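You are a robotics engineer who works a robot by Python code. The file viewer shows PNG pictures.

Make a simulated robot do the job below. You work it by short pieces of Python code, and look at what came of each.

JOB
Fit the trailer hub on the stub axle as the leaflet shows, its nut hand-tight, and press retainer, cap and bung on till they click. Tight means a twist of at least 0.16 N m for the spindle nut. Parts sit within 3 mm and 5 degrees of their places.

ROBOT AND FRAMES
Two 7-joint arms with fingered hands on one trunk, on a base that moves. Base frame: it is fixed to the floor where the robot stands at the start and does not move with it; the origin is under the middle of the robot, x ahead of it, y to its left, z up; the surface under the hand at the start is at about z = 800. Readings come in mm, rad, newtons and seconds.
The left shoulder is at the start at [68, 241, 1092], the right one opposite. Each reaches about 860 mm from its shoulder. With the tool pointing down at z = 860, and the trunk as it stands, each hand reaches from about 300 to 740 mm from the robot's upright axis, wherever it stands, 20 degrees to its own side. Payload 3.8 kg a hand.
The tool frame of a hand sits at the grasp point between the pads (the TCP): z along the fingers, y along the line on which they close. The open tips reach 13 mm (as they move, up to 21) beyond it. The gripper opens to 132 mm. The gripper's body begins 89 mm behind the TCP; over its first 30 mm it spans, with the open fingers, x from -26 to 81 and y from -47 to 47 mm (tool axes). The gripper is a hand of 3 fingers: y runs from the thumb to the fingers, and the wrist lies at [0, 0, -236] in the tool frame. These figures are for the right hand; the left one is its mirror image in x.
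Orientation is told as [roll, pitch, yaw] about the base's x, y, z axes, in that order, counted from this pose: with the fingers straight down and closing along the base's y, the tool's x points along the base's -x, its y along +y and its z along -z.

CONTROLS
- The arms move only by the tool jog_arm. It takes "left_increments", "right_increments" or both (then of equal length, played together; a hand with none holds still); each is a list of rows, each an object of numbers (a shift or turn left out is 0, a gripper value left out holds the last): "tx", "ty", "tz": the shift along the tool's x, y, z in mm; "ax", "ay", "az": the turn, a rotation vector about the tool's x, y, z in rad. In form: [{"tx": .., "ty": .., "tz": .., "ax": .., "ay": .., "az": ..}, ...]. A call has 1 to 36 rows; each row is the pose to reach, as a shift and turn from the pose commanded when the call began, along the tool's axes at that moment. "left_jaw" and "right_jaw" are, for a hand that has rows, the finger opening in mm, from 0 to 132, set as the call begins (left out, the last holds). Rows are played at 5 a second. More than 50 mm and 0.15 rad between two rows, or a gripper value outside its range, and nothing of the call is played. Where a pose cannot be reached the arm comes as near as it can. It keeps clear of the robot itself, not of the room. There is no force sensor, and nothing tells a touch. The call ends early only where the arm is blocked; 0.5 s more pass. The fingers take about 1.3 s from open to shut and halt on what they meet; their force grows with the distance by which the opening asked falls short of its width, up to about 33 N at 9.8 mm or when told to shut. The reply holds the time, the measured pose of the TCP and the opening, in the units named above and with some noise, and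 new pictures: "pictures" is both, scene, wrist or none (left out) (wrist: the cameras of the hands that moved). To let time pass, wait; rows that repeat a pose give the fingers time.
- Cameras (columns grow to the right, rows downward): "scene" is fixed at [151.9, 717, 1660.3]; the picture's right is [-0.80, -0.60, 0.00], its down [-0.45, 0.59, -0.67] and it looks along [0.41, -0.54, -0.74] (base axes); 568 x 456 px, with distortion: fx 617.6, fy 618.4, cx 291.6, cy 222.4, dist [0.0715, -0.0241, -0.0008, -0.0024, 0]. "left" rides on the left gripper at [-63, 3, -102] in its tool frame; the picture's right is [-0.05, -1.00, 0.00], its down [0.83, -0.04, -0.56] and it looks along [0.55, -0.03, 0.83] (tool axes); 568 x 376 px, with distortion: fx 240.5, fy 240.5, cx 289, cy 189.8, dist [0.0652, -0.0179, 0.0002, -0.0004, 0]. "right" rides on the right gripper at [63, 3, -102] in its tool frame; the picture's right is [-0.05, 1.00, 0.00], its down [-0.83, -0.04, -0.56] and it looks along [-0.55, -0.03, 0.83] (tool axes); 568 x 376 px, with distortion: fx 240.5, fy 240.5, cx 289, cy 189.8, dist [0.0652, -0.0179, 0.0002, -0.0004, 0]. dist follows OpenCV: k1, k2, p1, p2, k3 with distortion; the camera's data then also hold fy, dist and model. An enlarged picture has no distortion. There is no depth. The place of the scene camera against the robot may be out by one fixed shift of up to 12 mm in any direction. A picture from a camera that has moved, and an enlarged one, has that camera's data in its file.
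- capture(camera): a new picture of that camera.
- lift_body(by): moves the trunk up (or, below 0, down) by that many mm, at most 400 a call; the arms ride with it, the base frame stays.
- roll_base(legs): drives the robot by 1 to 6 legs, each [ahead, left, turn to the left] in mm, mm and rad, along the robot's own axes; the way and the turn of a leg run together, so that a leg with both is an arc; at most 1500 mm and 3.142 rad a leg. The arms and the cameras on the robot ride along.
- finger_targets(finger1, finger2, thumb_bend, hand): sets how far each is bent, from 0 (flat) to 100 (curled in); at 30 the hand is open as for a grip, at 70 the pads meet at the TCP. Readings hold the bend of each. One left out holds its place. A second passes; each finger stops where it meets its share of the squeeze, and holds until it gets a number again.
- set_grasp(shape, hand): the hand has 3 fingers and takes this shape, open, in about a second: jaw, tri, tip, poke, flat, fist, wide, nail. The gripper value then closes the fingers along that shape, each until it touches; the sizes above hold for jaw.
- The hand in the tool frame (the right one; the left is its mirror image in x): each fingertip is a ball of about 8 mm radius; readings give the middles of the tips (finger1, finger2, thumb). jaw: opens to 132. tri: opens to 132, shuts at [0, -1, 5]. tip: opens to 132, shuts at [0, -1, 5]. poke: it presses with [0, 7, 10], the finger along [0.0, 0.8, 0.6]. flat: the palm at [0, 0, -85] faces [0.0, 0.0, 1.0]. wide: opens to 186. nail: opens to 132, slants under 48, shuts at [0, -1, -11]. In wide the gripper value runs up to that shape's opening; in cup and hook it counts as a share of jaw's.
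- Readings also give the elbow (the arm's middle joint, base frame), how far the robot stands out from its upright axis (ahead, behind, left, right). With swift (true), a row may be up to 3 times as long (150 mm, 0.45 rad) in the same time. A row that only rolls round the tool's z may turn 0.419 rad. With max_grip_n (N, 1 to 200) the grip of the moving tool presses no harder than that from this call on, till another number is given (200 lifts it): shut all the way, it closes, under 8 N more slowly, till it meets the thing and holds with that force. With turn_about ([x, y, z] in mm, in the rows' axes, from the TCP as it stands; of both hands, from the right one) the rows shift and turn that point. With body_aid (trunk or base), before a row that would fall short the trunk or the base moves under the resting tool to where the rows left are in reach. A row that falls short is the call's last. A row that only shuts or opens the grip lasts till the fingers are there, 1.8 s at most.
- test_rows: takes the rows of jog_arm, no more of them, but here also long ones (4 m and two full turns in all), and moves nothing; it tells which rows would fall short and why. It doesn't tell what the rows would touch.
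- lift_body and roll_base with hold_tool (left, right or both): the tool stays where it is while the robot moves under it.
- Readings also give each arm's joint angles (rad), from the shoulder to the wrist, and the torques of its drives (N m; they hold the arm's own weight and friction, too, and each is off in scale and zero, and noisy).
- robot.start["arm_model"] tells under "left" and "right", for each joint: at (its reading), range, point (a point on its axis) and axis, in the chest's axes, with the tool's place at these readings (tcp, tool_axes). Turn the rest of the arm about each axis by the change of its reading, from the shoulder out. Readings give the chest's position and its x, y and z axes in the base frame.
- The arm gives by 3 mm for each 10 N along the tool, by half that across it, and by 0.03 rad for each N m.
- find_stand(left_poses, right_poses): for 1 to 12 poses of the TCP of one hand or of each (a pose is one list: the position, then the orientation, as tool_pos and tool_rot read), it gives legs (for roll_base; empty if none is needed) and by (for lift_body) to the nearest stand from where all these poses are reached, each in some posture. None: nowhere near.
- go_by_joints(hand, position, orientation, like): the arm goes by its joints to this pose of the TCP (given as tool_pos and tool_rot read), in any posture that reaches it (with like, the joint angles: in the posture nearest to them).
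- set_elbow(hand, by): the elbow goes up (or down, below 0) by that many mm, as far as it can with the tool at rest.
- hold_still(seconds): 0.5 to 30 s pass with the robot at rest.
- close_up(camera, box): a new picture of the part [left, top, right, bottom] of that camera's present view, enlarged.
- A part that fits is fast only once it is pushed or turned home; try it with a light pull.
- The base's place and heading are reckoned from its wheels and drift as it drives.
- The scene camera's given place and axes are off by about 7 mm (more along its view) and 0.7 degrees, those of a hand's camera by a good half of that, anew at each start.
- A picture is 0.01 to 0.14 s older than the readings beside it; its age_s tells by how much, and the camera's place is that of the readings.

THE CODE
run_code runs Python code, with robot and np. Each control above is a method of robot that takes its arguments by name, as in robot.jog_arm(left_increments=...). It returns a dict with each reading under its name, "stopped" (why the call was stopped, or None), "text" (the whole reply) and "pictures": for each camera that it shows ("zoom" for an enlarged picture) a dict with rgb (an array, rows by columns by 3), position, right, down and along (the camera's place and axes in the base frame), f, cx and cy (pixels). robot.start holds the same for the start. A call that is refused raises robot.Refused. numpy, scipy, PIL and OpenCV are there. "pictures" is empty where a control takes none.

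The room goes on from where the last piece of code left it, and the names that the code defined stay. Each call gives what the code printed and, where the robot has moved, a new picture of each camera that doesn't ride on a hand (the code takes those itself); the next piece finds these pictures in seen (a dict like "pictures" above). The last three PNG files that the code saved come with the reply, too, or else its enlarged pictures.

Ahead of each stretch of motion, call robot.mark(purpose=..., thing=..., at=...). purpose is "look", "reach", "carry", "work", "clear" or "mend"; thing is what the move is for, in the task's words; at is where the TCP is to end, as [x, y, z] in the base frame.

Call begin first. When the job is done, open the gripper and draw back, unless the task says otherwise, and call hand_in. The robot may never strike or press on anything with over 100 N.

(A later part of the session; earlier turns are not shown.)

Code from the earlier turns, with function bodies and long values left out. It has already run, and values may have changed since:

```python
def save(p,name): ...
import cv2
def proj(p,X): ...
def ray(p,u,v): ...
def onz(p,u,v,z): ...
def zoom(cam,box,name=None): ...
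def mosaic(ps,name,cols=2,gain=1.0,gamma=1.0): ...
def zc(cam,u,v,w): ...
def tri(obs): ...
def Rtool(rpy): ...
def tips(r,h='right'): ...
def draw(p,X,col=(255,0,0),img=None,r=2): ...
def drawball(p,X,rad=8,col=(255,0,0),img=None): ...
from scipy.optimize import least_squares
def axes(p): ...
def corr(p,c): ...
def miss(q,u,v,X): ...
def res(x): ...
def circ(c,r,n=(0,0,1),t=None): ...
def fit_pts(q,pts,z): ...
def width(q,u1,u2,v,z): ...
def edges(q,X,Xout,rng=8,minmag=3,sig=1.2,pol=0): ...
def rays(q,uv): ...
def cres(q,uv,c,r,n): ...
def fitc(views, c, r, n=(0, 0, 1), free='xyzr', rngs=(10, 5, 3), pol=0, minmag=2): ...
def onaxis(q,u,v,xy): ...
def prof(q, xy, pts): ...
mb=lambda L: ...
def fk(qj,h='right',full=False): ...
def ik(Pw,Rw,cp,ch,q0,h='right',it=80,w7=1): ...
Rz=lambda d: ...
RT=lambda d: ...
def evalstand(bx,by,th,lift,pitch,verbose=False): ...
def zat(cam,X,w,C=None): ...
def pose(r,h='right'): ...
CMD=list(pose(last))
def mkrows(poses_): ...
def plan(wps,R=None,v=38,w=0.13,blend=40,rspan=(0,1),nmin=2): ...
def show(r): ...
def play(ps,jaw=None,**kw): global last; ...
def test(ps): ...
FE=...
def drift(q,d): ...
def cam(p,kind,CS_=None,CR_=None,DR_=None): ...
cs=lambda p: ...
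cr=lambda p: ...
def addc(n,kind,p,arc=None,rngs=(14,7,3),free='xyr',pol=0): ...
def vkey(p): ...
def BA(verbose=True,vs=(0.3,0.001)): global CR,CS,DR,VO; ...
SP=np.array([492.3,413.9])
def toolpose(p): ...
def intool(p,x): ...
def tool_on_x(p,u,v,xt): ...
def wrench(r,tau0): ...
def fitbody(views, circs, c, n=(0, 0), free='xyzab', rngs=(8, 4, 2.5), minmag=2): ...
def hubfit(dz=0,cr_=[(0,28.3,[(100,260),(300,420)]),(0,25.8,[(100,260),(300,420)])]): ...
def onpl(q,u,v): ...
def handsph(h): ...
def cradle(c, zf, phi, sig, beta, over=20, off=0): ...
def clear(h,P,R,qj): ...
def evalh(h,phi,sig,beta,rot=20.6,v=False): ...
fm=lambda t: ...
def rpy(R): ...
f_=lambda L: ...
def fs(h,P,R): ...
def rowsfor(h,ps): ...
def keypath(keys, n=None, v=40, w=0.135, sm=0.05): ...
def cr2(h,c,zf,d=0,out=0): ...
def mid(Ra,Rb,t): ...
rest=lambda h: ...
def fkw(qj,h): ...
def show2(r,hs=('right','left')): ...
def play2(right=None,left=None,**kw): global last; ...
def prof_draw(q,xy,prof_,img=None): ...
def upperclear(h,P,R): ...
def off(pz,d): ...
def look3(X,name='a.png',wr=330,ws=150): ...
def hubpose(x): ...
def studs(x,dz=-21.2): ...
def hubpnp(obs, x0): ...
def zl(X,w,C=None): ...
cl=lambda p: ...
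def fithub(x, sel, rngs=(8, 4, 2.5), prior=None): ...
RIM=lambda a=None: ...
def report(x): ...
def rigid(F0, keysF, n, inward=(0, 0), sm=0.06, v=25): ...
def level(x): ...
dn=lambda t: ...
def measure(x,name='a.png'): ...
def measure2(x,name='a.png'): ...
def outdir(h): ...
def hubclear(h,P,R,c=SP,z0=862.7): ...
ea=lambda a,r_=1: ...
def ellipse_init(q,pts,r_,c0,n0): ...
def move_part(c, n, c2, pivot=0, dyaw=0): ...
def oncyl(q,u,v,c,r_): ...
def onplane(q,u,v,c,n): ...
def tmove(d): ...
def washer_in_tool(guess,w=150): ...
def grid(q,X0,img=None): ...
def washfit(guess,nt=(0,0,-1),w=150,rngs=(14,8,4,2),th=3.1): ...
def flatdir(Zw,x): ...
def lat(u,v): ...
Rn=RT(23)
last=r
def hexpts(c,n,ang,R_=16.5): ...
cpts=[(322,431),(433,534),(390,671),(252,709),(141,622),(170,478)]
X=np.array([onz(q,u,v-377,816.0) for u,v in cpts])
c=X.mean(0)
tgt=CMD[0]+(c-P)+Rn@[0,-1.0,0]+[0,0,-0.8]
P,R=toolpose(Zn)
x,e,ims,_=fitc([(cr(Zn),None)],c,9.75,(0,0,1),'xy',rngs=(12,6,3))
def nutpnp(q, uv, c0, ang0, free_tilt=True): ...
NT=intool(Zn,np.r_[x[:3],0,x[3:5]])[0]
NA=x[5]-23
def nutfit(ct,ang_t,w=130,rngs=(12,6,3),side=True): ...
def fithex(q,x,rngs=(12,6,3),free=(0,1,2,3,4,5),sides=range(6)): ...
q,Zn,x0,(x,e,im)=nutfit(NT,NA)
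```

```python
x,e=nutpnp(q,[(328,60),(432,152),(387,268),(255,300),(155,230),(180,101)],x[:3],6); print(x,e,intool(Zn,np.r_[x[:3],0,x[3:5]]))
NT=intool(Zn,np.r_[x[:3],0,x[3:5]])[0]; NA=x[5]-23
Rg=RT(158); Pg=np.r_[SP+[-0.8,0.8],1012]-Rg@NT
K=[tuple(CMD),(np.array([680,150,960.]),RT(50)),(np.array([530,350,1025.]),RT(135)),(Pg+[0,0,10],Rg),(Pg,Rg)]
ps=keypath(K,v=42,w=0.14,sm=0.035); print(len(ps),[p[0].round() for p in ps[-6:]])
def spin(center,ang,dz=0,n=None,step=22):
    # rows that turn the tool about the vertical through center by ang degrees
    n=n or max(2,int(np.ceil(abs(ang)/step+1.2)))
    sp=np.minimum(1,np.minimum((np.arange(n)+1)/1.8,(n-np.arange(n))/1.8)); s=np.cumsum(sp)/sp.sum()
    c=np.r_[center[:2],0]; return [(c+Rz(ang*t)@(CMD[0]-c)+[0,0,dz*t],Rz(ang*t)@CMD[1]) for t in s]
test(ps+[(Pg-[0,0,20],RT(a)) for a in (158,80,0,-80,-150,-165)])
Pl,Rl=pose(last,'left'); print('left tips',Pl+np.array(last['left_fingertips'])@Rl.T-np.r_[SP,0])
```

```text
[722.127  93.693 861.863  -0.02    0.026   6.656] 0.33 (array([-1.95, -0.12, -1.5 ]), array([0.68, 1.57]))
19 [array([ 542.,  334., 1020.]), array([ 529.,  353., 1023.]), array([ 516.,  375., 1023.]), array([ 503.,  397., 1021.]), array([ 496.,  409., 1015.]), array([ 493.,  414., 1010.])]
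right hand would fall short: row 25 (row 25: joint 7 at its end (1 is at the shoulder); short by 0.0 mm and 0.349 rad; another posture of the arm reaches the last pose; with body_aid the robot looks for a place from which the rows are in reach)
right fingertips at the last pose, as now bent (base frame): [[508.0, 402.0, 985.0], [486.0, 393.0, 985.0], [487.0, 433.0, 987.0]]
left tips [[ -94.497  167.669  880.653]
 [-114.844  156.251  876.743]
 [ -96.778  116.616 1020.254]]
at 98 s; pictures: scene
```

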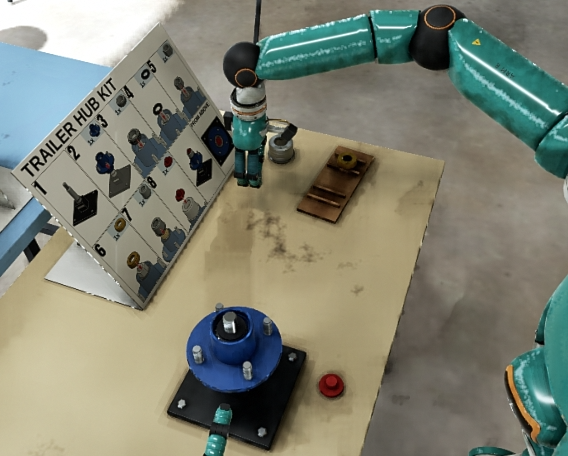

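```python
r=play(ps)
q,Zn,x0,(x,e,im)=nutfit(NT,NA); print(x,e,intool(Zn,np.r_[x[:3],0,x[3:5]]),toolpose(Zn)[0])
Zh_=zat('right',np.r_[SP,968],190); a0=158
xh,e,i3=fitbody([cr(Zh_)],[[(0,28.3,[(a0+110,a0+250)]),(0,25.8,[(a0+110,a0+250)]),(-49.5,64.6,[(a0+70,a0+130),(a0+230,a0+290)])]],np.r_[SP,961],free='xyz',rngs=(18,10,5,2)); print('hub by right',xh,e)
Zl1=zl(np.r_[SP,992]+ea(200,3),80); Zs1=zat('scene',np.r_[SP,995],50)
mosaic([Zn,i3[0],Zs1,Zl1],'a.png',2,gamma=0.8)
```

```text
t 102.6 stopped None pos [ 493.2  413.8 1010.4] rpy [  0.    0.2 158.3] err [-0.1 -0.1 -0.1] [-0.09 -0.21  0.25] w 22.6 
  tips [[12.2, 15.1, 4.9], [-11.3, 16.6, 4.4], [0.4, -20.8, 3.0]] q [2.204, 0.716, -1.351, 1.347, 1.843, -1.676, -2.752] tau [16.95, 3.91, 6.05, -0.03, 0.04, -0.16, -0.08] trunk [-399.0, 82.0]
[ 490.4    412.292 1013.506   -0.044    0.014  141.504] 0.037 (array([-0.92, -0.5 , -3.83]), array([-2.46,  0.25])) [ 491.081  411.473 1009.677]
hub by right [490.105 414.579 962.214   0.      0.   ] 0.054
at 103 s; pictures: scene, a.png
```

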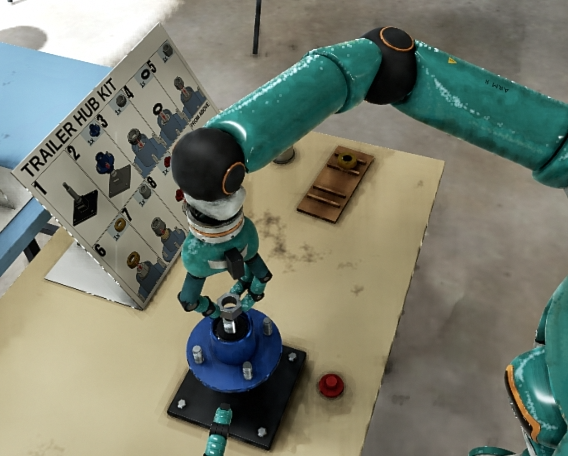

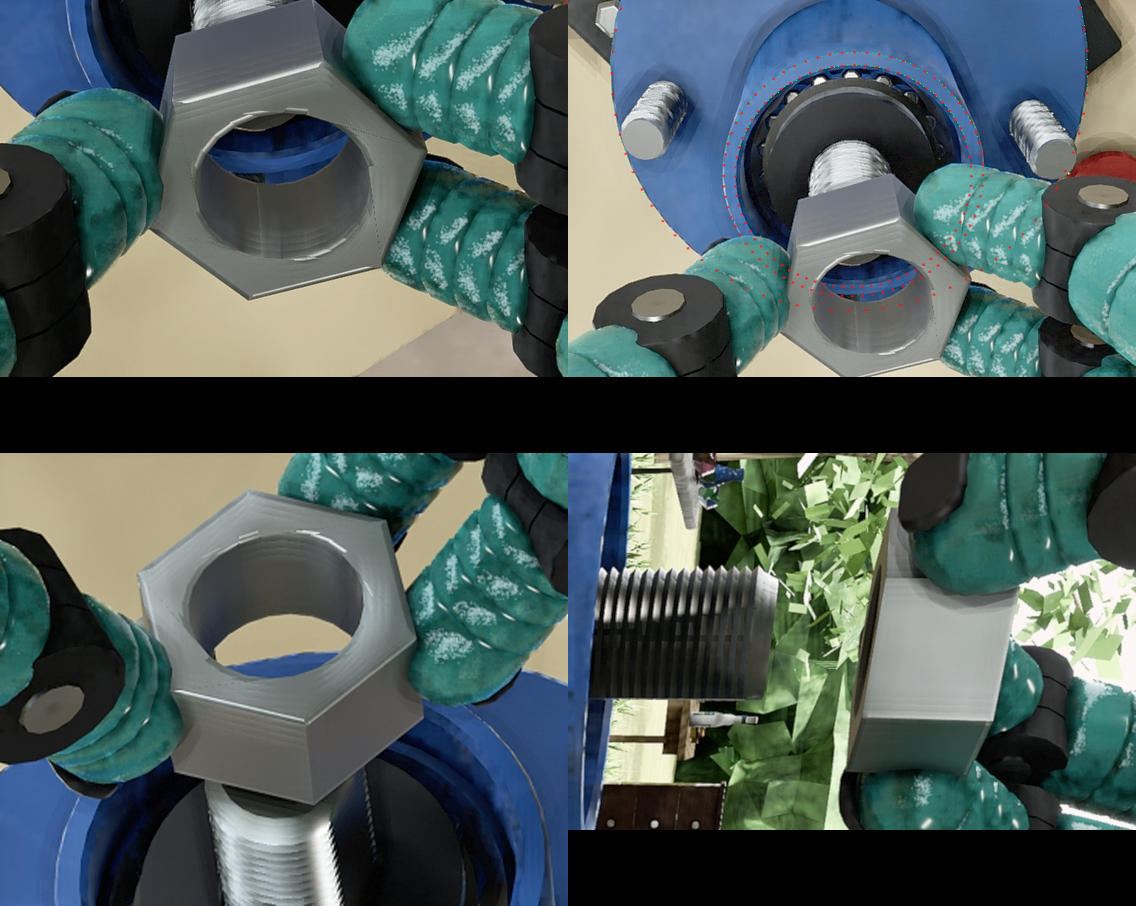

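```python
def nutpnp2(obs,x0,fix=None):
    # obs: (q,u,v,level) level 0 top, 1 bottom
    def pts(x):
        n=np.array([x[3],x[4],1]); n/=np.linalg.norm(n); return [hexpts(x[:3],n,x[5],16.25),hexpts(x[:3]-16*n,n,x[5],16.4)]
    H0=pts(np.array(x0,float)); idx=[int(np.argmin(np.linalg.norm(proj(q,H0[l])-np.array([u,v]),axis=1))) for q,u,v,l in obs]
    def f(x):
        H_=pts(x); o=np.concatenate([miss(q,u,v,H_[l][k]) for (q,u,v,l),k in zip(obs,idx)])
        return o if fix is None else np.r_[o,(x[2]-fix)*5]
    s=least_squares(f,x0,x_scale=[1,1,1,.03,.03,1]); return s.x,np.abs(s.fun).max().round(2)
qs=cs(Zs1); qr=cr(Zn)
os_=[(qs,u,v-453,0) for u,v in [(248,490),(386,520),(416,641),(304,722),(174,690),(137,574)]]+[(qs,u,v-453,1) for u,v in [(314,805),(421,720),(172,771)]]
or_=[(qr,u,v,0) for u,v in [(321,60),(425,150),(381,266),(248,299),(149,228),(172,101)]]+[(qr,174,36,1)]
print('scene',nutpnp2(os_,np.r_[SP,1010,0,0,21],1010.0)); xr,e=nutpnp2(or_,np.r_[SP-[2,1],1011,0,0,21]); print('right',xr,e,xr[:3]-xh[:3])
q2=dict(qr); q2['position']=qr['position']+np.r_[SP,960.7]-xh[:3]
xj,e=nutpnp2(os_+[(q2,)+o[1:] for o in or_],np.r_[SP,1010,0,0,21]); print('joint',xj,e,np.degrees(xj[3:5]))
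```

```text
scene (array([ 492.954,  411.106, 1009.999,   -0.035,   -0.03 ,   22.453]), np.float64(0.71))
right [ 489.531  412.451 1011.456   -0.022   -0.02    22.041] 0.38 [-0.574 -2.129 49.242]
joint [ 492.386  411.572 1011.039   -0.032   -0.022   22.061] 0.75 [-1.823 -1.258]
at 103 s; pictures: none, as the robot has not moved
```

```python
nn=np.array([-0.028,-0.022,1]); cb=CMD[0]+CMD[1]@NT-16*nn
k1=move_part(cb,nn,cb+[-0.4,1.9,-6]); ps=[k1,off(k1,[0,0,-4]),off(k1,[0,0,-7]),off(k1,[0,0,-9.5])]
r=play(ps)
def views(z,name='a.png'):
    Zn=zat('right',np.r_[SP,z],170); Zl1=zl(np.r_[SP,z-8]+ea(200,3),80); Zs1=zat('scene',np.r_[SP,z-5],50)
    mosaic([Zn,Zs1,Zl1],name,3,gamma=0.8); return Zn,Zs1,Zl1
VV=views(995); print(toolpose(VV[0])[0])
```

```text
t 103.7 stopped None pos [492.9 416.1 994.2] rpy [  1.8  -0.9 158.3] err [-0.4  0.  -0.8] [-0.04 -0.09  0.27] w 22.6 
  tips [[12.2, 15.1, 4.9], [-11.3, 16.6, 4.4], [0.4, -20.8, 3.0]] q [2.18, 0.688, -1.354, 1.309, 1.847, -1.681, -2.768] tau [17.3, 3.7, 5.94, 0.09, -0.15, 0.04, -0.06] trunk [-399.0, 82.0]
[491.214 414.383 994.052]
at 104 s; pictures: scene, a.png
```

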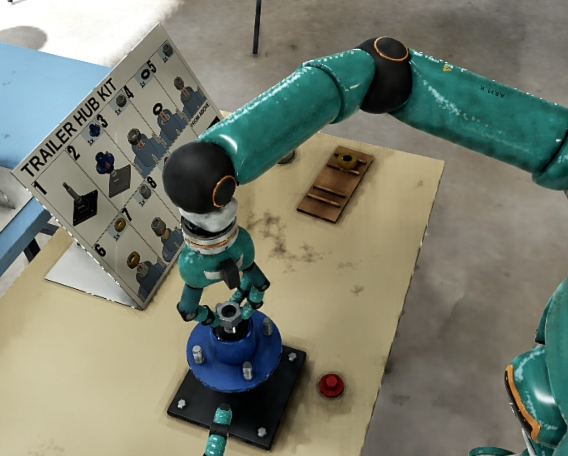

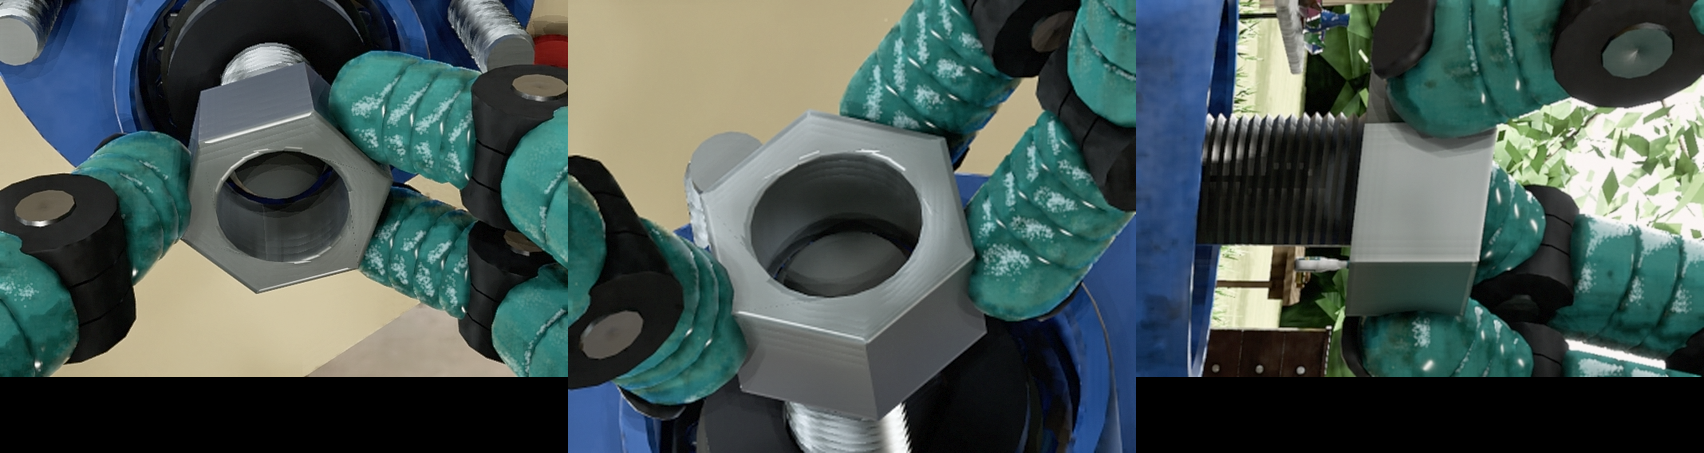

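```python
robot.mark(purpose='work',thing='spindle nut',at=[492.3,413.9,974])
r=play([off(CMD,[0,0,-1.5]),off(CMD,[0,0,-3])])
ZL_BOX=None
def leftview():
    return zl(np.r_[SP,978]+ea(200,3),80)
def ruler(Zl1):
    q=cl(Zl1); im=np.ascontiguousarray((255*(q['rgb']/255.)**0.7).astype(np.uint8))
    for z in range(955,1015,5):
        uv=proj(q,[np.r_[SP,z]+ea(200,3)+ea(110,14)+ea(200,s) for s in(-22,-19)]).round().astype(int); cv2.line(im,tuple(map(int,uv[0])),tuple(map(int,uv[1])),(255,0,0),1); cv2.putText(im,str(z%100),(int(uv[1][0])-8,int(uv[1][1])+12),0,0.35,(255,0,0))
    return im
Zl1=leftview(); Zs1=zat('scene',np.r_[SP,985],50); Zn=zat('right',np.r_[SP,992],170); print(toolpose(Zn)[0]); mosaic([Zn,Zs1,ruler(Zl1)],'a.png',3,gamma=0.9)
```

```text
t 104.4 stopped None pos [492.3 416.3 992.1] rpy [  1.7  -1.  158.2] err [-1.   0.2  0.1] [ 0.03 -0.06  0.21] w 22.6 
  tips [[12.2, 15.1, 4.9], [-11.3, 16.6, 4.4], [0.4, -20.8, 3.0]] q [2.176, 0.688, -1.356, 1.314, 1.843, -1.676, -2.766] tau [16.65, 4.03, 5.67, 0.01, -0.02, -0.02, -0.05] trunk [-399.0, 82.0]
[490.9   416.558 993.046]
at 104 s; pictures: scene, a.png
```

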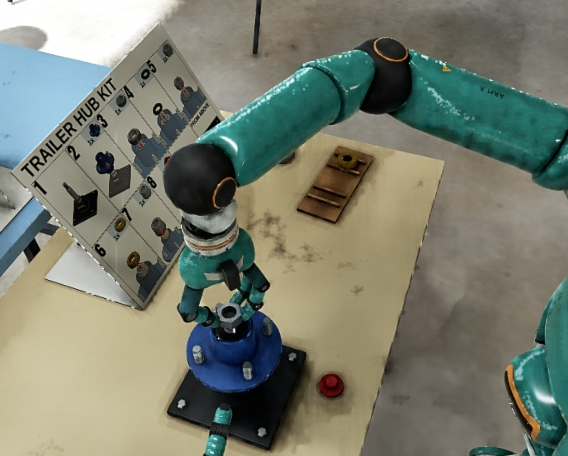

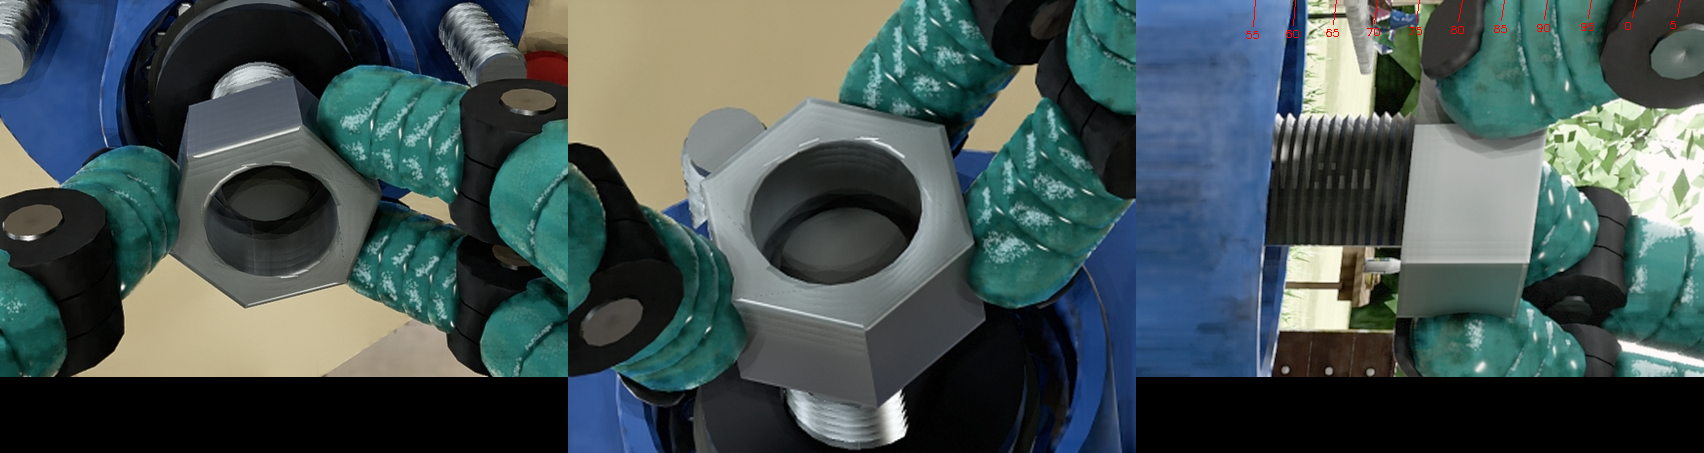

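```python
r=play([off(CMD,[0,0,-1.5]),off(CMD,[0,0,-3])])
Zl1=leftview(); Zs1=zat('scene',np.r_[SP,985],50); Zn=zat('right',np.r_[SP,990],170); print(toolpose(Zn)[0]); mosaic([Zn,Zs1,ruler(Zl1)],'a.png',3,gamma=0.9)
```

```text
t 105.0 stopped None pos [492.8 416.  989.6] rpy [  1.7  -1.  158.2] err [-0.5 -0.1  0.6] [ 0.03 -0.06  0.21] w 22.6 
  tips [[12.2, 15.1, 4.9], [-11.3, 16.6, 4.4], [0.4, -20.8, 3.0]] q [2.171, 0.689, -1.356, 1.318, 1.84, -1.672, -2.765] tau [17.06, 3.26, 6.02, 0.33, -0.1, -0.03, -0.06] trunk [-399.0, 82.0]
[491.73  414.355 989.364]
at 105 s; pictures: scene, a.png
```

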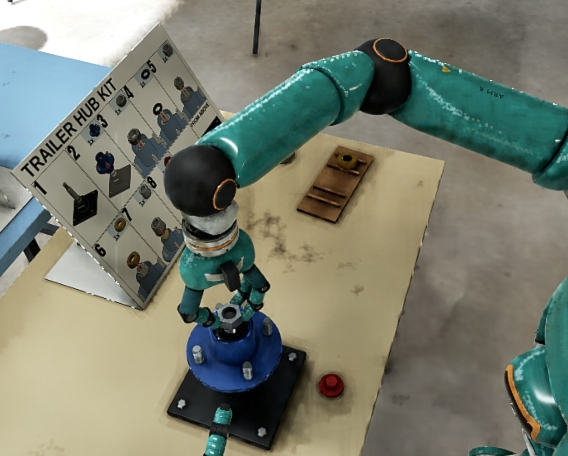

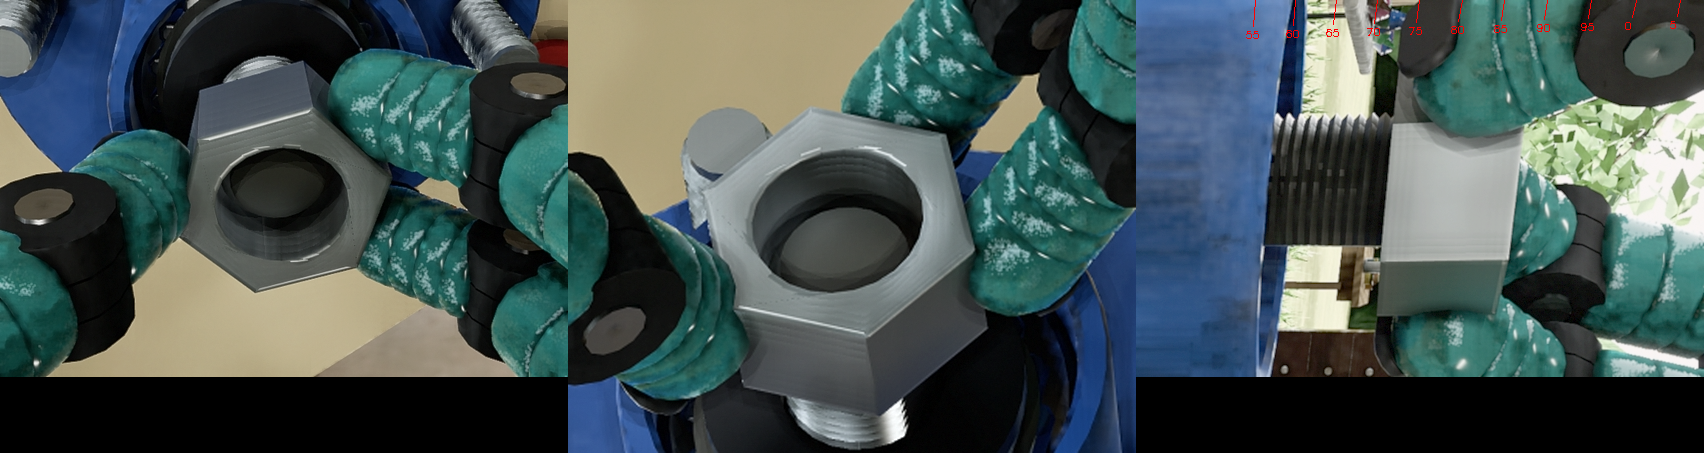

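```python
def shift(a,b,box=(235,150,400,300)):
    A=cv2.cvtColor(a['rgb'],cv2.COLOR_RGB2GRAY); B_=cv2.cvtColor(b['rgb'],cv2.COLOR_RGB2GRAY)
    T_=A[box[1]:box[3],box[0]:box[2]]; m=cv2.matchTemplate(B_,T_,cv2.TM_CCOEFF_NORMED); _,mx,_,loc=cv2.minMaxLoc(m); return loc[0]-box[0],loc[1]-box[1],round(mx,2)
ref=Zl1; tot=0
for i in range(3):
    r=play([off(CMD,[0,0,-2]),off(CMD,[0,0,-4])]); tot+=4
    Zl1=leftview(); s=shift(ref,Zl1,(255,150,400,300)); print('down cmd',tot,'nut',round(-s[0]/7.7,1),s)
    if tot+s[0]/7.7>1.5: break
Zs1=zat('scene',np.r_[SP,975],50); Zn=zat('right',np.r_[SP,980],170); mosaic([Zn,Zs1,ruler(Zl1)],'a.png',3,gamma=0.9)
```

```text
t 105.7 stopped None pos [494.1 417.3 984.5] rpy [  1.7  -1.  158.2] err [ 0.8  1.2 -0.5] [ 0.03 -0.06  0.21] w 22.6 
  tips [[12.2, 15.1, 4.9], [-11.3, 16.6, 4.4], [0.4, -20.8, 3.0]] q [2.164, 0.689, -1.358, 1.323, 1.834, -1.667, -2.763] tau [16.51, 3.19, 5.84, 0.59, -0.2, -0.01, -0.1] trunk [-399.0, 82.0]
down cmd 4 nut 4.3 (-33, -1, 0.93)
t 106.5 stopped None pos [492.7 416.1 980.8] rpy [  1.7  -1.  158.2] err [-0.6  0.  -0.2] [ 0.03 -0.06  0.21] w 22.6 
  tips [[12.2, 15.1, 4.9], [-11.3, 16.6, 4.4], [0.4, -20.8, 3.0]] q [2.155, 0.691, -1.358, 1.332, 1.829, -1.658, -2.758] tau [16.48, 3.9, 5.92, 0.66, 0.31, -0.18, -0.07] trunk [-399.0, 82.0]
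down cmd 8 nut 9.2 (-71, 1, 0.92)
t 107.0 stopped None pos [492.6 415.  979. ] rpy [  1.6  -0.9 158.2] err [-0.7 -1.1  2. ] [ 0.09 -0.21  0.21] w 22.6 
  tips [[12.2, 15.1, 4.9], [-11.3, 16.6, 4.4], [0.4, -20.8, 3.0]] q [2.152, 0.689, -1.358, 1.333, 1.824, -1.655, -2.758] tau [14.5, 2.35, 5.27, 0.3, -0.09, -0.05, -0.13] trunk [-399.0, 82.0]
down cmd 12 nut 11.0 (-85, -1, 0.94)
at 107 s; pictures: scene, a.png
```

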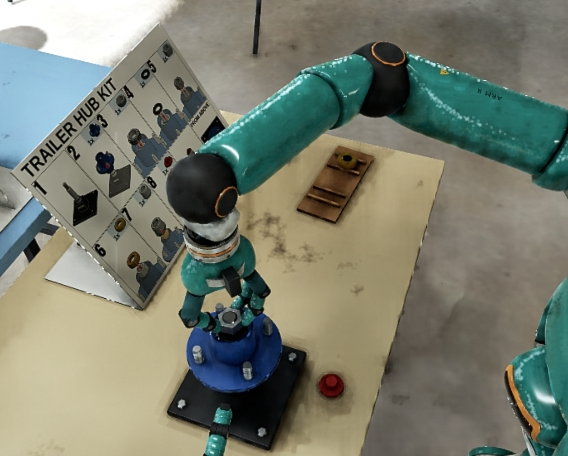

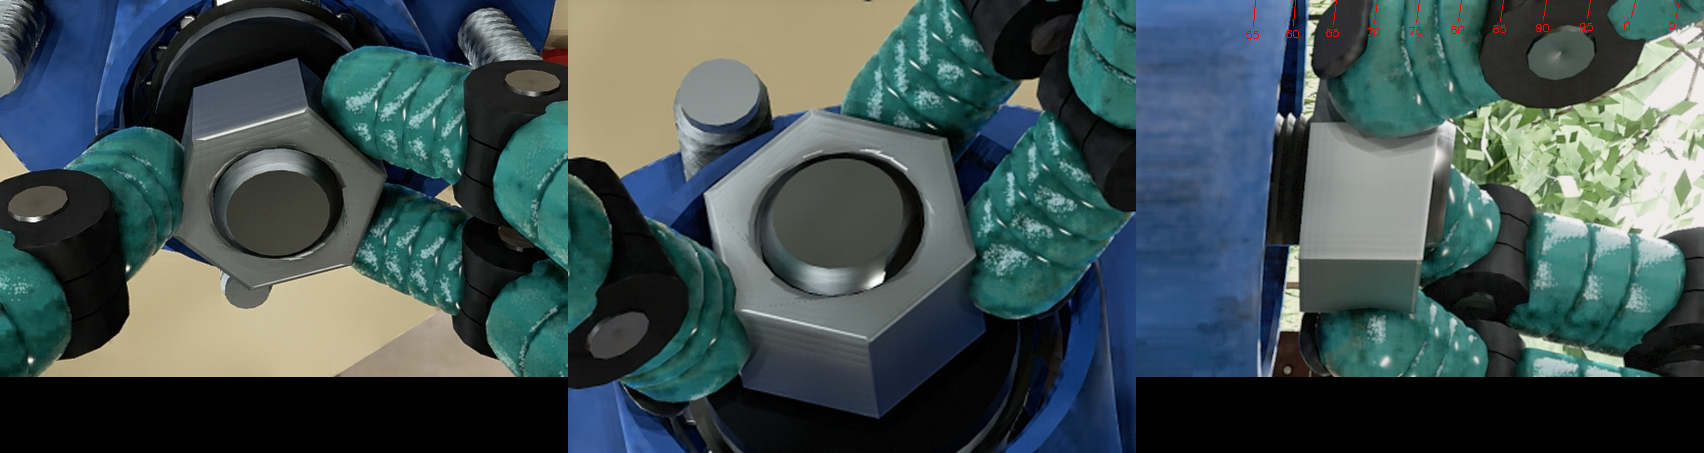

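```python
cN=CMD[0]+CMD[1]@NT; print(cN)
Zl_before=Zl1
ps=spin(cN,-288,dz=-0.6,step=17)
try:
    r=play(ps)
except robot.Refused as ex:
    print('refused',ex); ps=spin(cN,-288,dz=-0.6,n=36); r=play(ps)
Zl1=leftview(); Zs1=zat('scene',np.r_[SP,975],50); Zn=zat('right',np.r_[SP,978],170); print(toolpose(Zn)[0]); mosaic([Zn,Zs1,ruler(Zl1)],'a.png',3,gamma=0.9)
```

```text
[491.548 416.952 978.51 ]
t 111.2 stopped None pos [491.4 418.4 977. ] rpy [   1.7   -1.1 -130.1] err [-1.5  0.1  0.6] [-0.07  0.12 -0.1 ] w 22.8 
  tips [[12.2, 15.1, 4.9], [-11.1, 17.8, 4.8], [0.1, -19.9, 3.5]] q [2.513, 0.646, -1.953, 1.34, 2.238, -1.33, 2.136] tau [14.55, 2.15, 4.09, -0.96, 0.36, -0.16, -0.07] trunk [-399.0, 82.0]
[490.95  417.879 975.974]
at 111 s; pictures: scene, a.png
```

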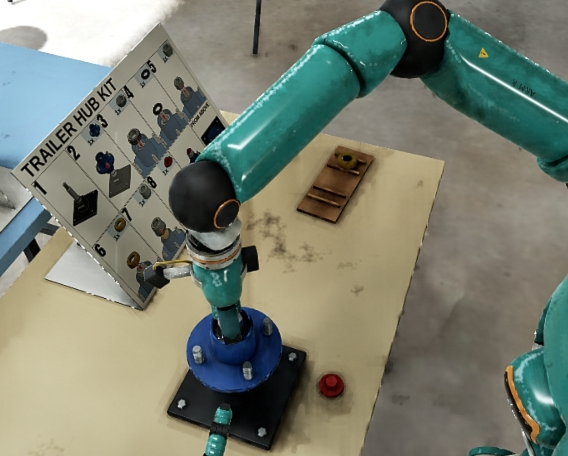

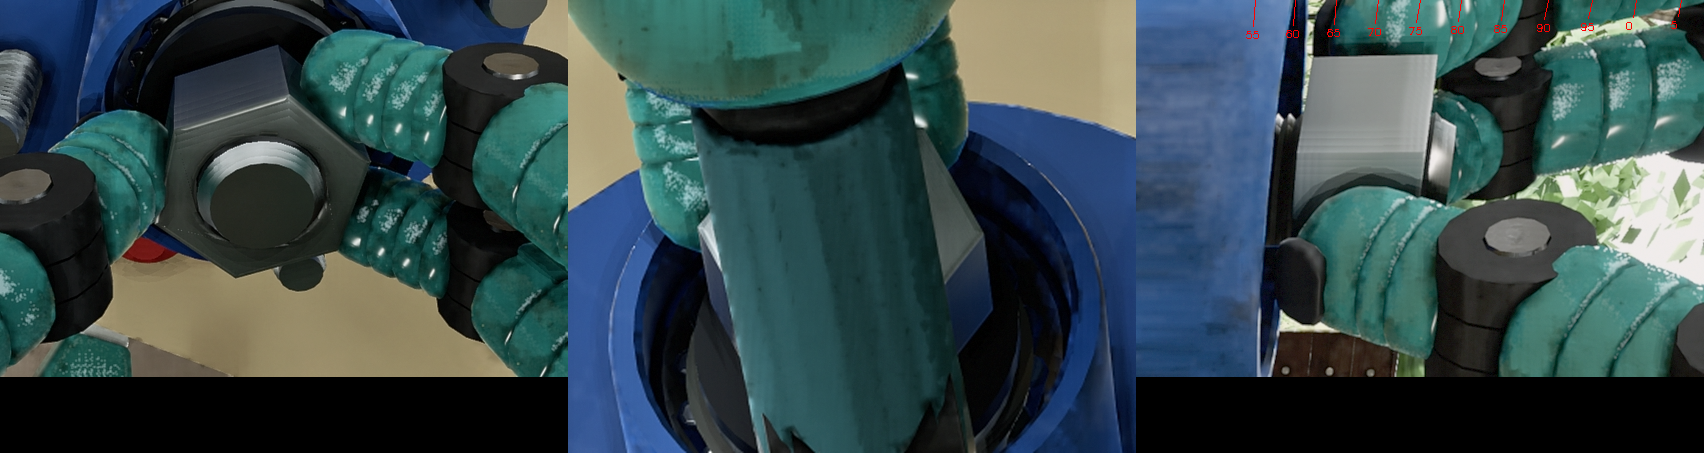

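```python
xr,e=nutpnp2([(cr(Zn),u,v,0) for u,v in [(290,95),(370,160),(340,251),(236,278),(160,212),(175,129)]]+[(cr(Zn),276,44,1),(cr(Zn),175,77,1)],np.r_[SP+[-1.5,1],978.5,0,0,-130-16.4]); print(xr,e,intool(Zn,np.r_[xr[:3],0,xr[3:5]]))
def hubrel(a0=None,w=260):
    Zh_=zat('right',np.r_[SP,958],w); P,R=toolpose(Zh_); a0=np.degrees(np.arctan2(-R[1,0],-R[0,0]))
    xh,e,i3=fitbody([cr(Zh_)],[[(0,28.3,[(a0+125,a0+235)]),(0,25.8,[(a0+125,a0+235)]),(-49.5,64.6,[(a0+100,a0+135),(a0+225,a0+260)])]],np.r_[SP+[-1.7,1],961],free='xyz',rngs=(8,5,3,2))
    return xh,e,i3[0],Zh_,P,R
xh,e,im,Zh_,P,R=hubrel(); print(xh,e,'nut top above rim',xr[:3]-xh[:3],'TCP above rim',P-xh[:3],'CMD',CMD[0])
Zt_=zat('right',np.r_[xr[:2],982],70); xt,e,i2,_=fitc([(cr(Zt_),None)],np.r_[xr[:2],982],7.45,(0,0,1),'xyz',rngs=(14,8,4,2)); print('tip',xt,e,'tip above nut',xt[:3]-xr[:3],'TCP rel tip',P-xt[:3])
def studang():
    Z=zat('scene',np.r_[SP,935],100); o=[]
    for a in (62,152,242):
        c=np.r_[SP+ea(a,50.65)[:2],939.5]; xs,e,_,E=fitc([(cs(Z),None)],c,4.95,(0,0,1),'xy',rngs=(16,8,3)); o.append((round(float(np.degrees(np.arctan2(xs[1]-SP[1],xs[0]-SP[0]))%90),1),e))
    return o
print(studang()); mosaic([im]+i2,'a.png',2)
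```

```text
[ 489.409  415.995  978.015    0.001    0.012 -145.383] 1.32 (array([-2.47,  0.1 , -1.99]), array([-0.5 ,  1.48]))
[489.485 416.249 961.353   0.      0.   ] 0.06 nut top above rim [-0.076 -0.254 16.663] TCP above rim [ 1.465  1.629 14.621] CMD [492.912 418.318 976.38 ]
tip [489.24  416.053 982.009   7.45    0.      0.   ] 0.018 tip above nut [-0.169  0.057  3.994] TCP rel tip [ 1.71   1.826 -6.035]
[(61.7, 0.032), (62.2, 0.076), (62.2, 0.09)]
at 111 s; pictures: a.png
```

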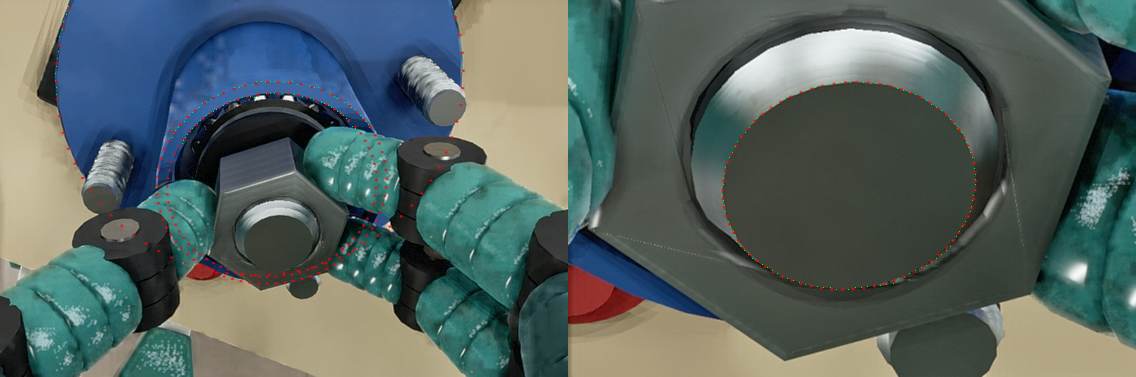

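```python
def stroke(back,fwd,up,dz,grip=20,step=22):
    ps=[off(CMD,[0,0,up])]; keep=(CMD[0].copy(),CMD[1]); CMD[0]=ps[0][0]; ps+=spin(cN,back,step=23); CMD[0]=keep[0]
    play(ps,jaw=40)
    play([tuple(CMD)],jaw=0,max_grip_n=grip)
    Za=zat('right',np.r_[SP,976],150)
    r=play(spin(cN,-fwd,dz=dz,step=step))
    Zb=zat('right',np.r_[SP,976],150); Zl1=leftview()
    xh,e,im,Zh_,P,R=hubrel(); print('TCP above rim',P-xh[:3],e)
    mosaic([Za,Zb,ruler(Zl1)],'a.png',3,gamma=0.8); return Za,Zb,Zl1
ST=stroke(240,278,2.3,-1.2,step=21)
```

```text
t 114.2 stopped None pos [493.  415.6 978.3] rpy [  1.8  -1.  110.1] err [ 1.   0.5 -0.4] [0.01 0.01 0.14] w 41.7 
  tips [[11.7, 27.9, 5.8], [-12.4, 28.0, 5.3], [-0.3, -29.7, 3.9]] q [2.175, 0.716, -1.419, 1.356, 1.874, -1.587, -1.932] tau [16.36, 4.18, 5.72, 0.14, -0.08, 0.04, -0.05] trunk [-399.0, 82.0]
t 115.5 stopped None pos [491.5 413.4 977. ] rpy [  1.7  -1.  110. ] err [-0.5 -1.7 -1.7] [ 0.03 -0.04  0.02] w 23.3 
  tips [[12.0, 16.0, 5.2], [-11.3, 18.5, 5.1], [0.2, -20.7, 2.6]] q [2.175, 0.717, -1.421, 1.36, 1.874, -1.587, -1.927] tau [16.73, 3.96, 6.28, 0.37, 0.02, 0.2, 0.01] trunk [-399.0, 82.0]
t 119.1 stopped None pos [494.5 415.6 977.5] rpy [   1.8   -1.2 -168.2] err [ 1.  -1.6  0. ] [-0.05  0.18 -0.15] w 22.0 
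  tips [[11.8, 13.9, 4.8], [-12.5, 18.1, 4.7], [-0.5, -20.7, 3.0]] q [2.559, 0.623, -2.054, 1.321, 2.346, -1.29, 2.733] tau [16.97, 4.43, 4.46, -2.06, 0.5, -0.64, -0.03] trunk [-399.0, 82.0]
TCP above rim [ 2.235  0.462 13.942] 0.059
at 119 s; pictures: scene, a.png
```

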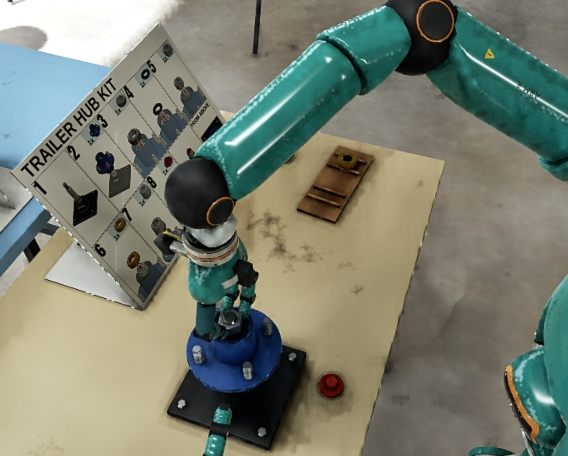

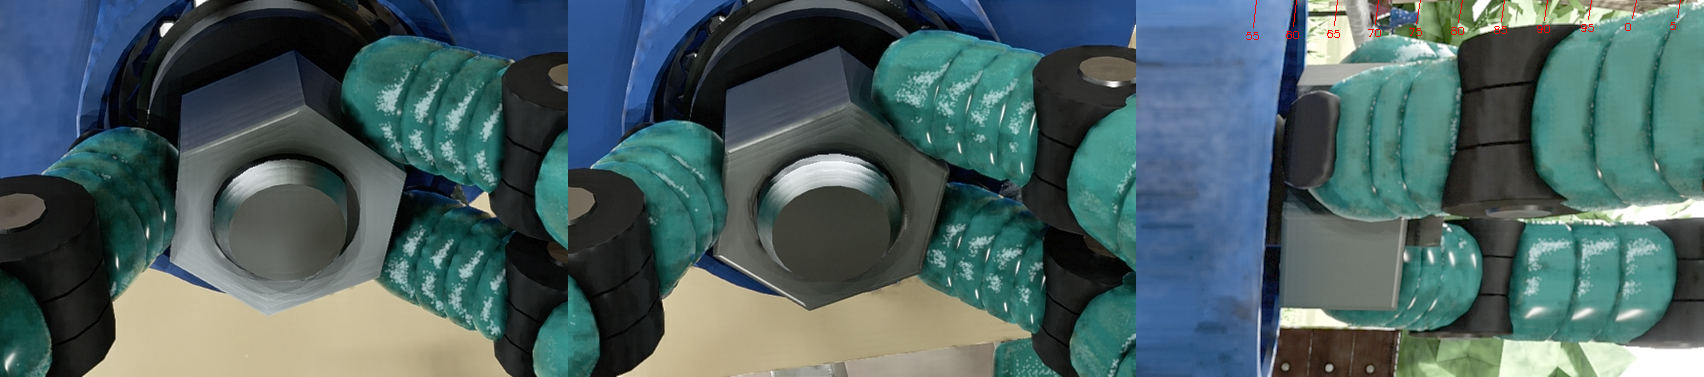

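```python
ST=stroke(300,300,1.3,-1.3,step=21)
```

```text
t 122.6 stopped None pos [492.2 414.9 978. ] rpy [  1.9  -1.1 132.1] err [-0.5 -0.5 -0.8] [-0.03  0.14  0.08] w 41.0 
  tips [[11.7, 28.0, 4.9], [-11.6, 29.1, 4.7], [-0.1, -29.1, 4.3]] q [2.176, 0.703, -1.398, 1.34, 1.866, -1.623, -2.311] tau [16.07, 3.32, 5.7, 0.5, -0.15, -0.15, 0.02] trunk [-399.0, 82.0]
t 123.9 stopped None pos [492.4 414.4 977.7] rpy [  2.   -0.9 131.8] err [-0.3 -1.  -1.1] [-0.23  0.11 -0.14] w 22.0 
  tips [[12.1, 16.1, 4.8], [-12.2, 18.5, 5.3], [0.4, -21.7, 3.6]] q [2.176, 0.705, -1.398, 1.342, 1.864, -1.623, -2.306] tau [16.71, 3.59, 5.78, -0.4, 0.11, 0.02, -0.06] trunk [-399.0, 82.0]
t 128.1 stopped None pos [493.3 416.8 976.7] rpy [   1.7   -1.1 -167.9] err [-0.2 -0.4 -0.8] [0.09 0.09 0.14] w 21.8 
  tips [[12.0, 14.5, 4.3], [-12.2, 18.5, 5.3], [0.0, -20.2, 3.9]] q [2.559, 0.63, -2.044, 1.328, 2.337, -1.292, 2.735] tau [17.42, 4.12, 4.75, -1.44, 0.33, -0.4, -0.08] trunk [-399.0, 82.0]
TCP above rim [ 1.882  0.123 13.6  ] 0.062
at 128 s; pictures: scene, a.png
```

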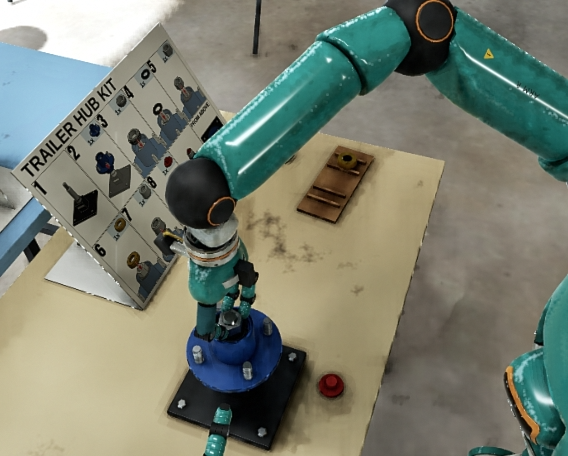

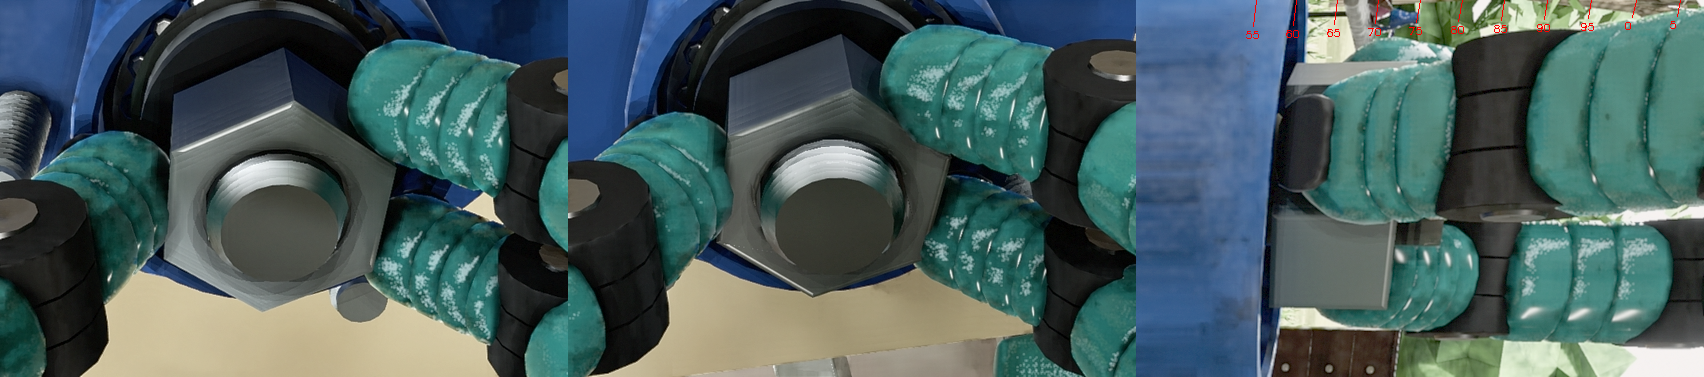

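```python
ST=stroke(303,300,1.3,-1.2,grip=25,step=21); print(studang())
```

```text
t 132.3 stopped None pos [490.7 415.2 978.5] rpy [  2.1  -1.1 134.9] err [-2.1 -0.3 -0.3] [-0.15  0.34 -0.05] w 41.4 
  tips [[11.5, 28.3, 5.3], [-12.2, 28.1, 5.3], [-0.6, -30.1, 4.2]] q [2.157, 0.7, -1.368, 1.335, 1.845, -1.641, -2.36] tau [16.38, 3.99, 5.55, -0.05, -0.07, 0.04, -0.02] trunk [-399.0, 82.0]
t 133.6 stopped None pos [490.9 415.  978.4] rpy [  2.1  -1.  135. ] err [-1.9 -0.5 -0.4] [-0.2   0.22  0.01] w 23.2 
  tips [[12.3, 16.2, 5.0], [-12.4, 19.2, 5.1], [-0.1, -20.7, 4.2]] q [2.157, 0.7, -1.368, 1.337, 1.845, -1.641, -2.358] tau [16.65, 3.42, 5.81, 0.16, 0.22, 0.08, -0.17] trunk [-399.0, 82.0]
t 137.4 stopped None pos [495.6 417.1 977.6] rpy [   2.    -1.4 -165.1] err [ 2.2 -0.2  0. ] [-0.32  0.29 -0.05] w 21.8 
  tips [[12.0, 14.0, 4.0], [-12.2, 18.5, 4.7], [0.1, -20.1, 2.6]] q [2.531, 0.632, -2.007, 1.316, 2.306, -1.316, 2.697] tau [17.37, 4.14, 4.21, -1.61, -0.25, -0.02, -0.15] trunk [-399.0, 82.0]
TCP above rim [ 4.657  3.788 20.232] 0.177
[(61.7, 0.03), (62.3, 0.082), (62.2, 0.103)]
at 137 s; pictures: scene, a.png
```

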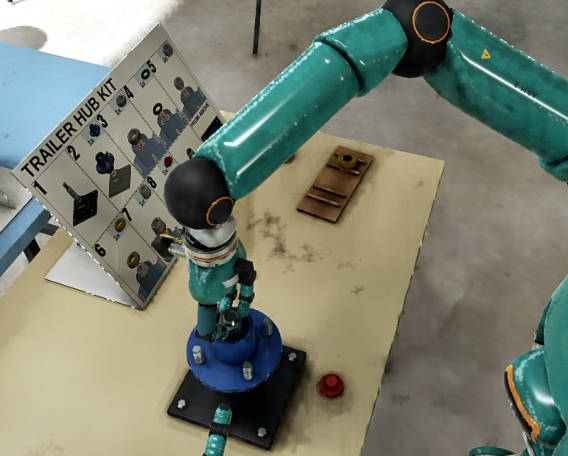

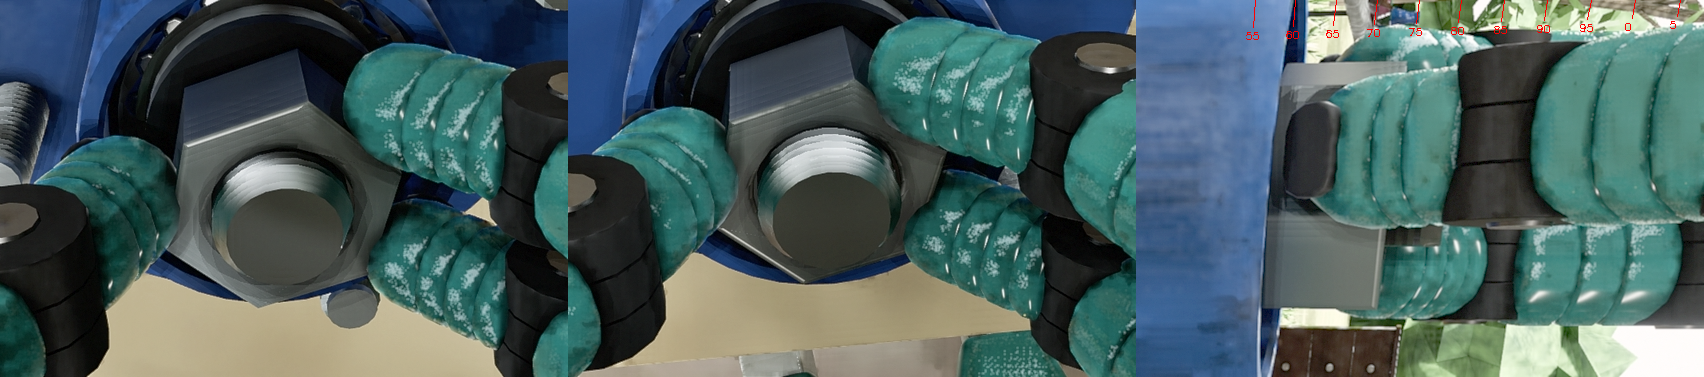

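```python
ps=[off(CMD,[0,0,0.0])]+spin(cN,303,dz=-0.2,step=23)
play(ps,jaw=40); play([tuple(CMD)],jaw=0,max_grip_n=200)
Za=zat('right',np.r_[SP,975],150)
def toolzoom():
    p=robot.capture(camera='right')['pictures']['right']; P,R=toolpose(p); return zat('right',P+R@[-2.3,0,1],130)
Za=toolzoom()
r=play(spin(cN,-100,dz=-0.4,step=17)); Zb=toolzoom(); Zl1=leftview()
mosaic([Za,Zb,ruler(Zl1)],'a.png',3,gamma=0.7)
```

```text
t 141.9 stopped None pos [492.4 415.2 977.1] rpy [  2.2  -1.  138.3] err [-0.5 -0.3 -0.3] [-0.29  0.28  0.28] w 41.4 
  tips [[12.5, 27.5, 4.7], [-12.1, 28.0, 5.0], [-0.4, -29.3, 4.2]] q [2.162, 0.698, -1.382, 1.333, 1.852, -1.635, -2.421] tau [16.76, 3.32, 5.93, 0.3, 0.07, -0.19, -0.11] trunk [-399.0, 82.0]
t 143.2 stopped None pos [492.3 415.1 977.2] rpy [  2.1  -1.1 138. ] err [-0.6 -0.4 -0.2] [-0.21  0.29  0.05] w 26.2 
  tips [[12.4, 17.2, 5.2], [-12.1, 19.3, 4.9], [-0.7, -23.7, 3.4]] q [2.162, 0.698, -1.382, 1.335, 1.852, -1.634, -2.416] tau [16.24, 3.87, 5.5, 0.2, -0.21, 0.15, -0.11] trunk [-399.0, 82.0]
t 145.2 stopped None pos [490.4 415.5 976.2] rpy [ 1.9 -1.  37.8] err [ 0.5 -0.4 -0.8] [ 0.15  0.1  -0.17] w 22.5 
  tips [[11.6, 13.9, 4.1], [-11.7, 16.8, 4.6], [-0.1, -20.3, 3.9]] q [2.241, 0.75, -1.517, 1.422, 1.916, -1.489, -0.649] tau [17.21, 3.86, 5.86, -0.91, -0.72, 0.5, -0.05] trunk [-399.0, 82.0]
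at 145 s; pictures: scene, a.png
```

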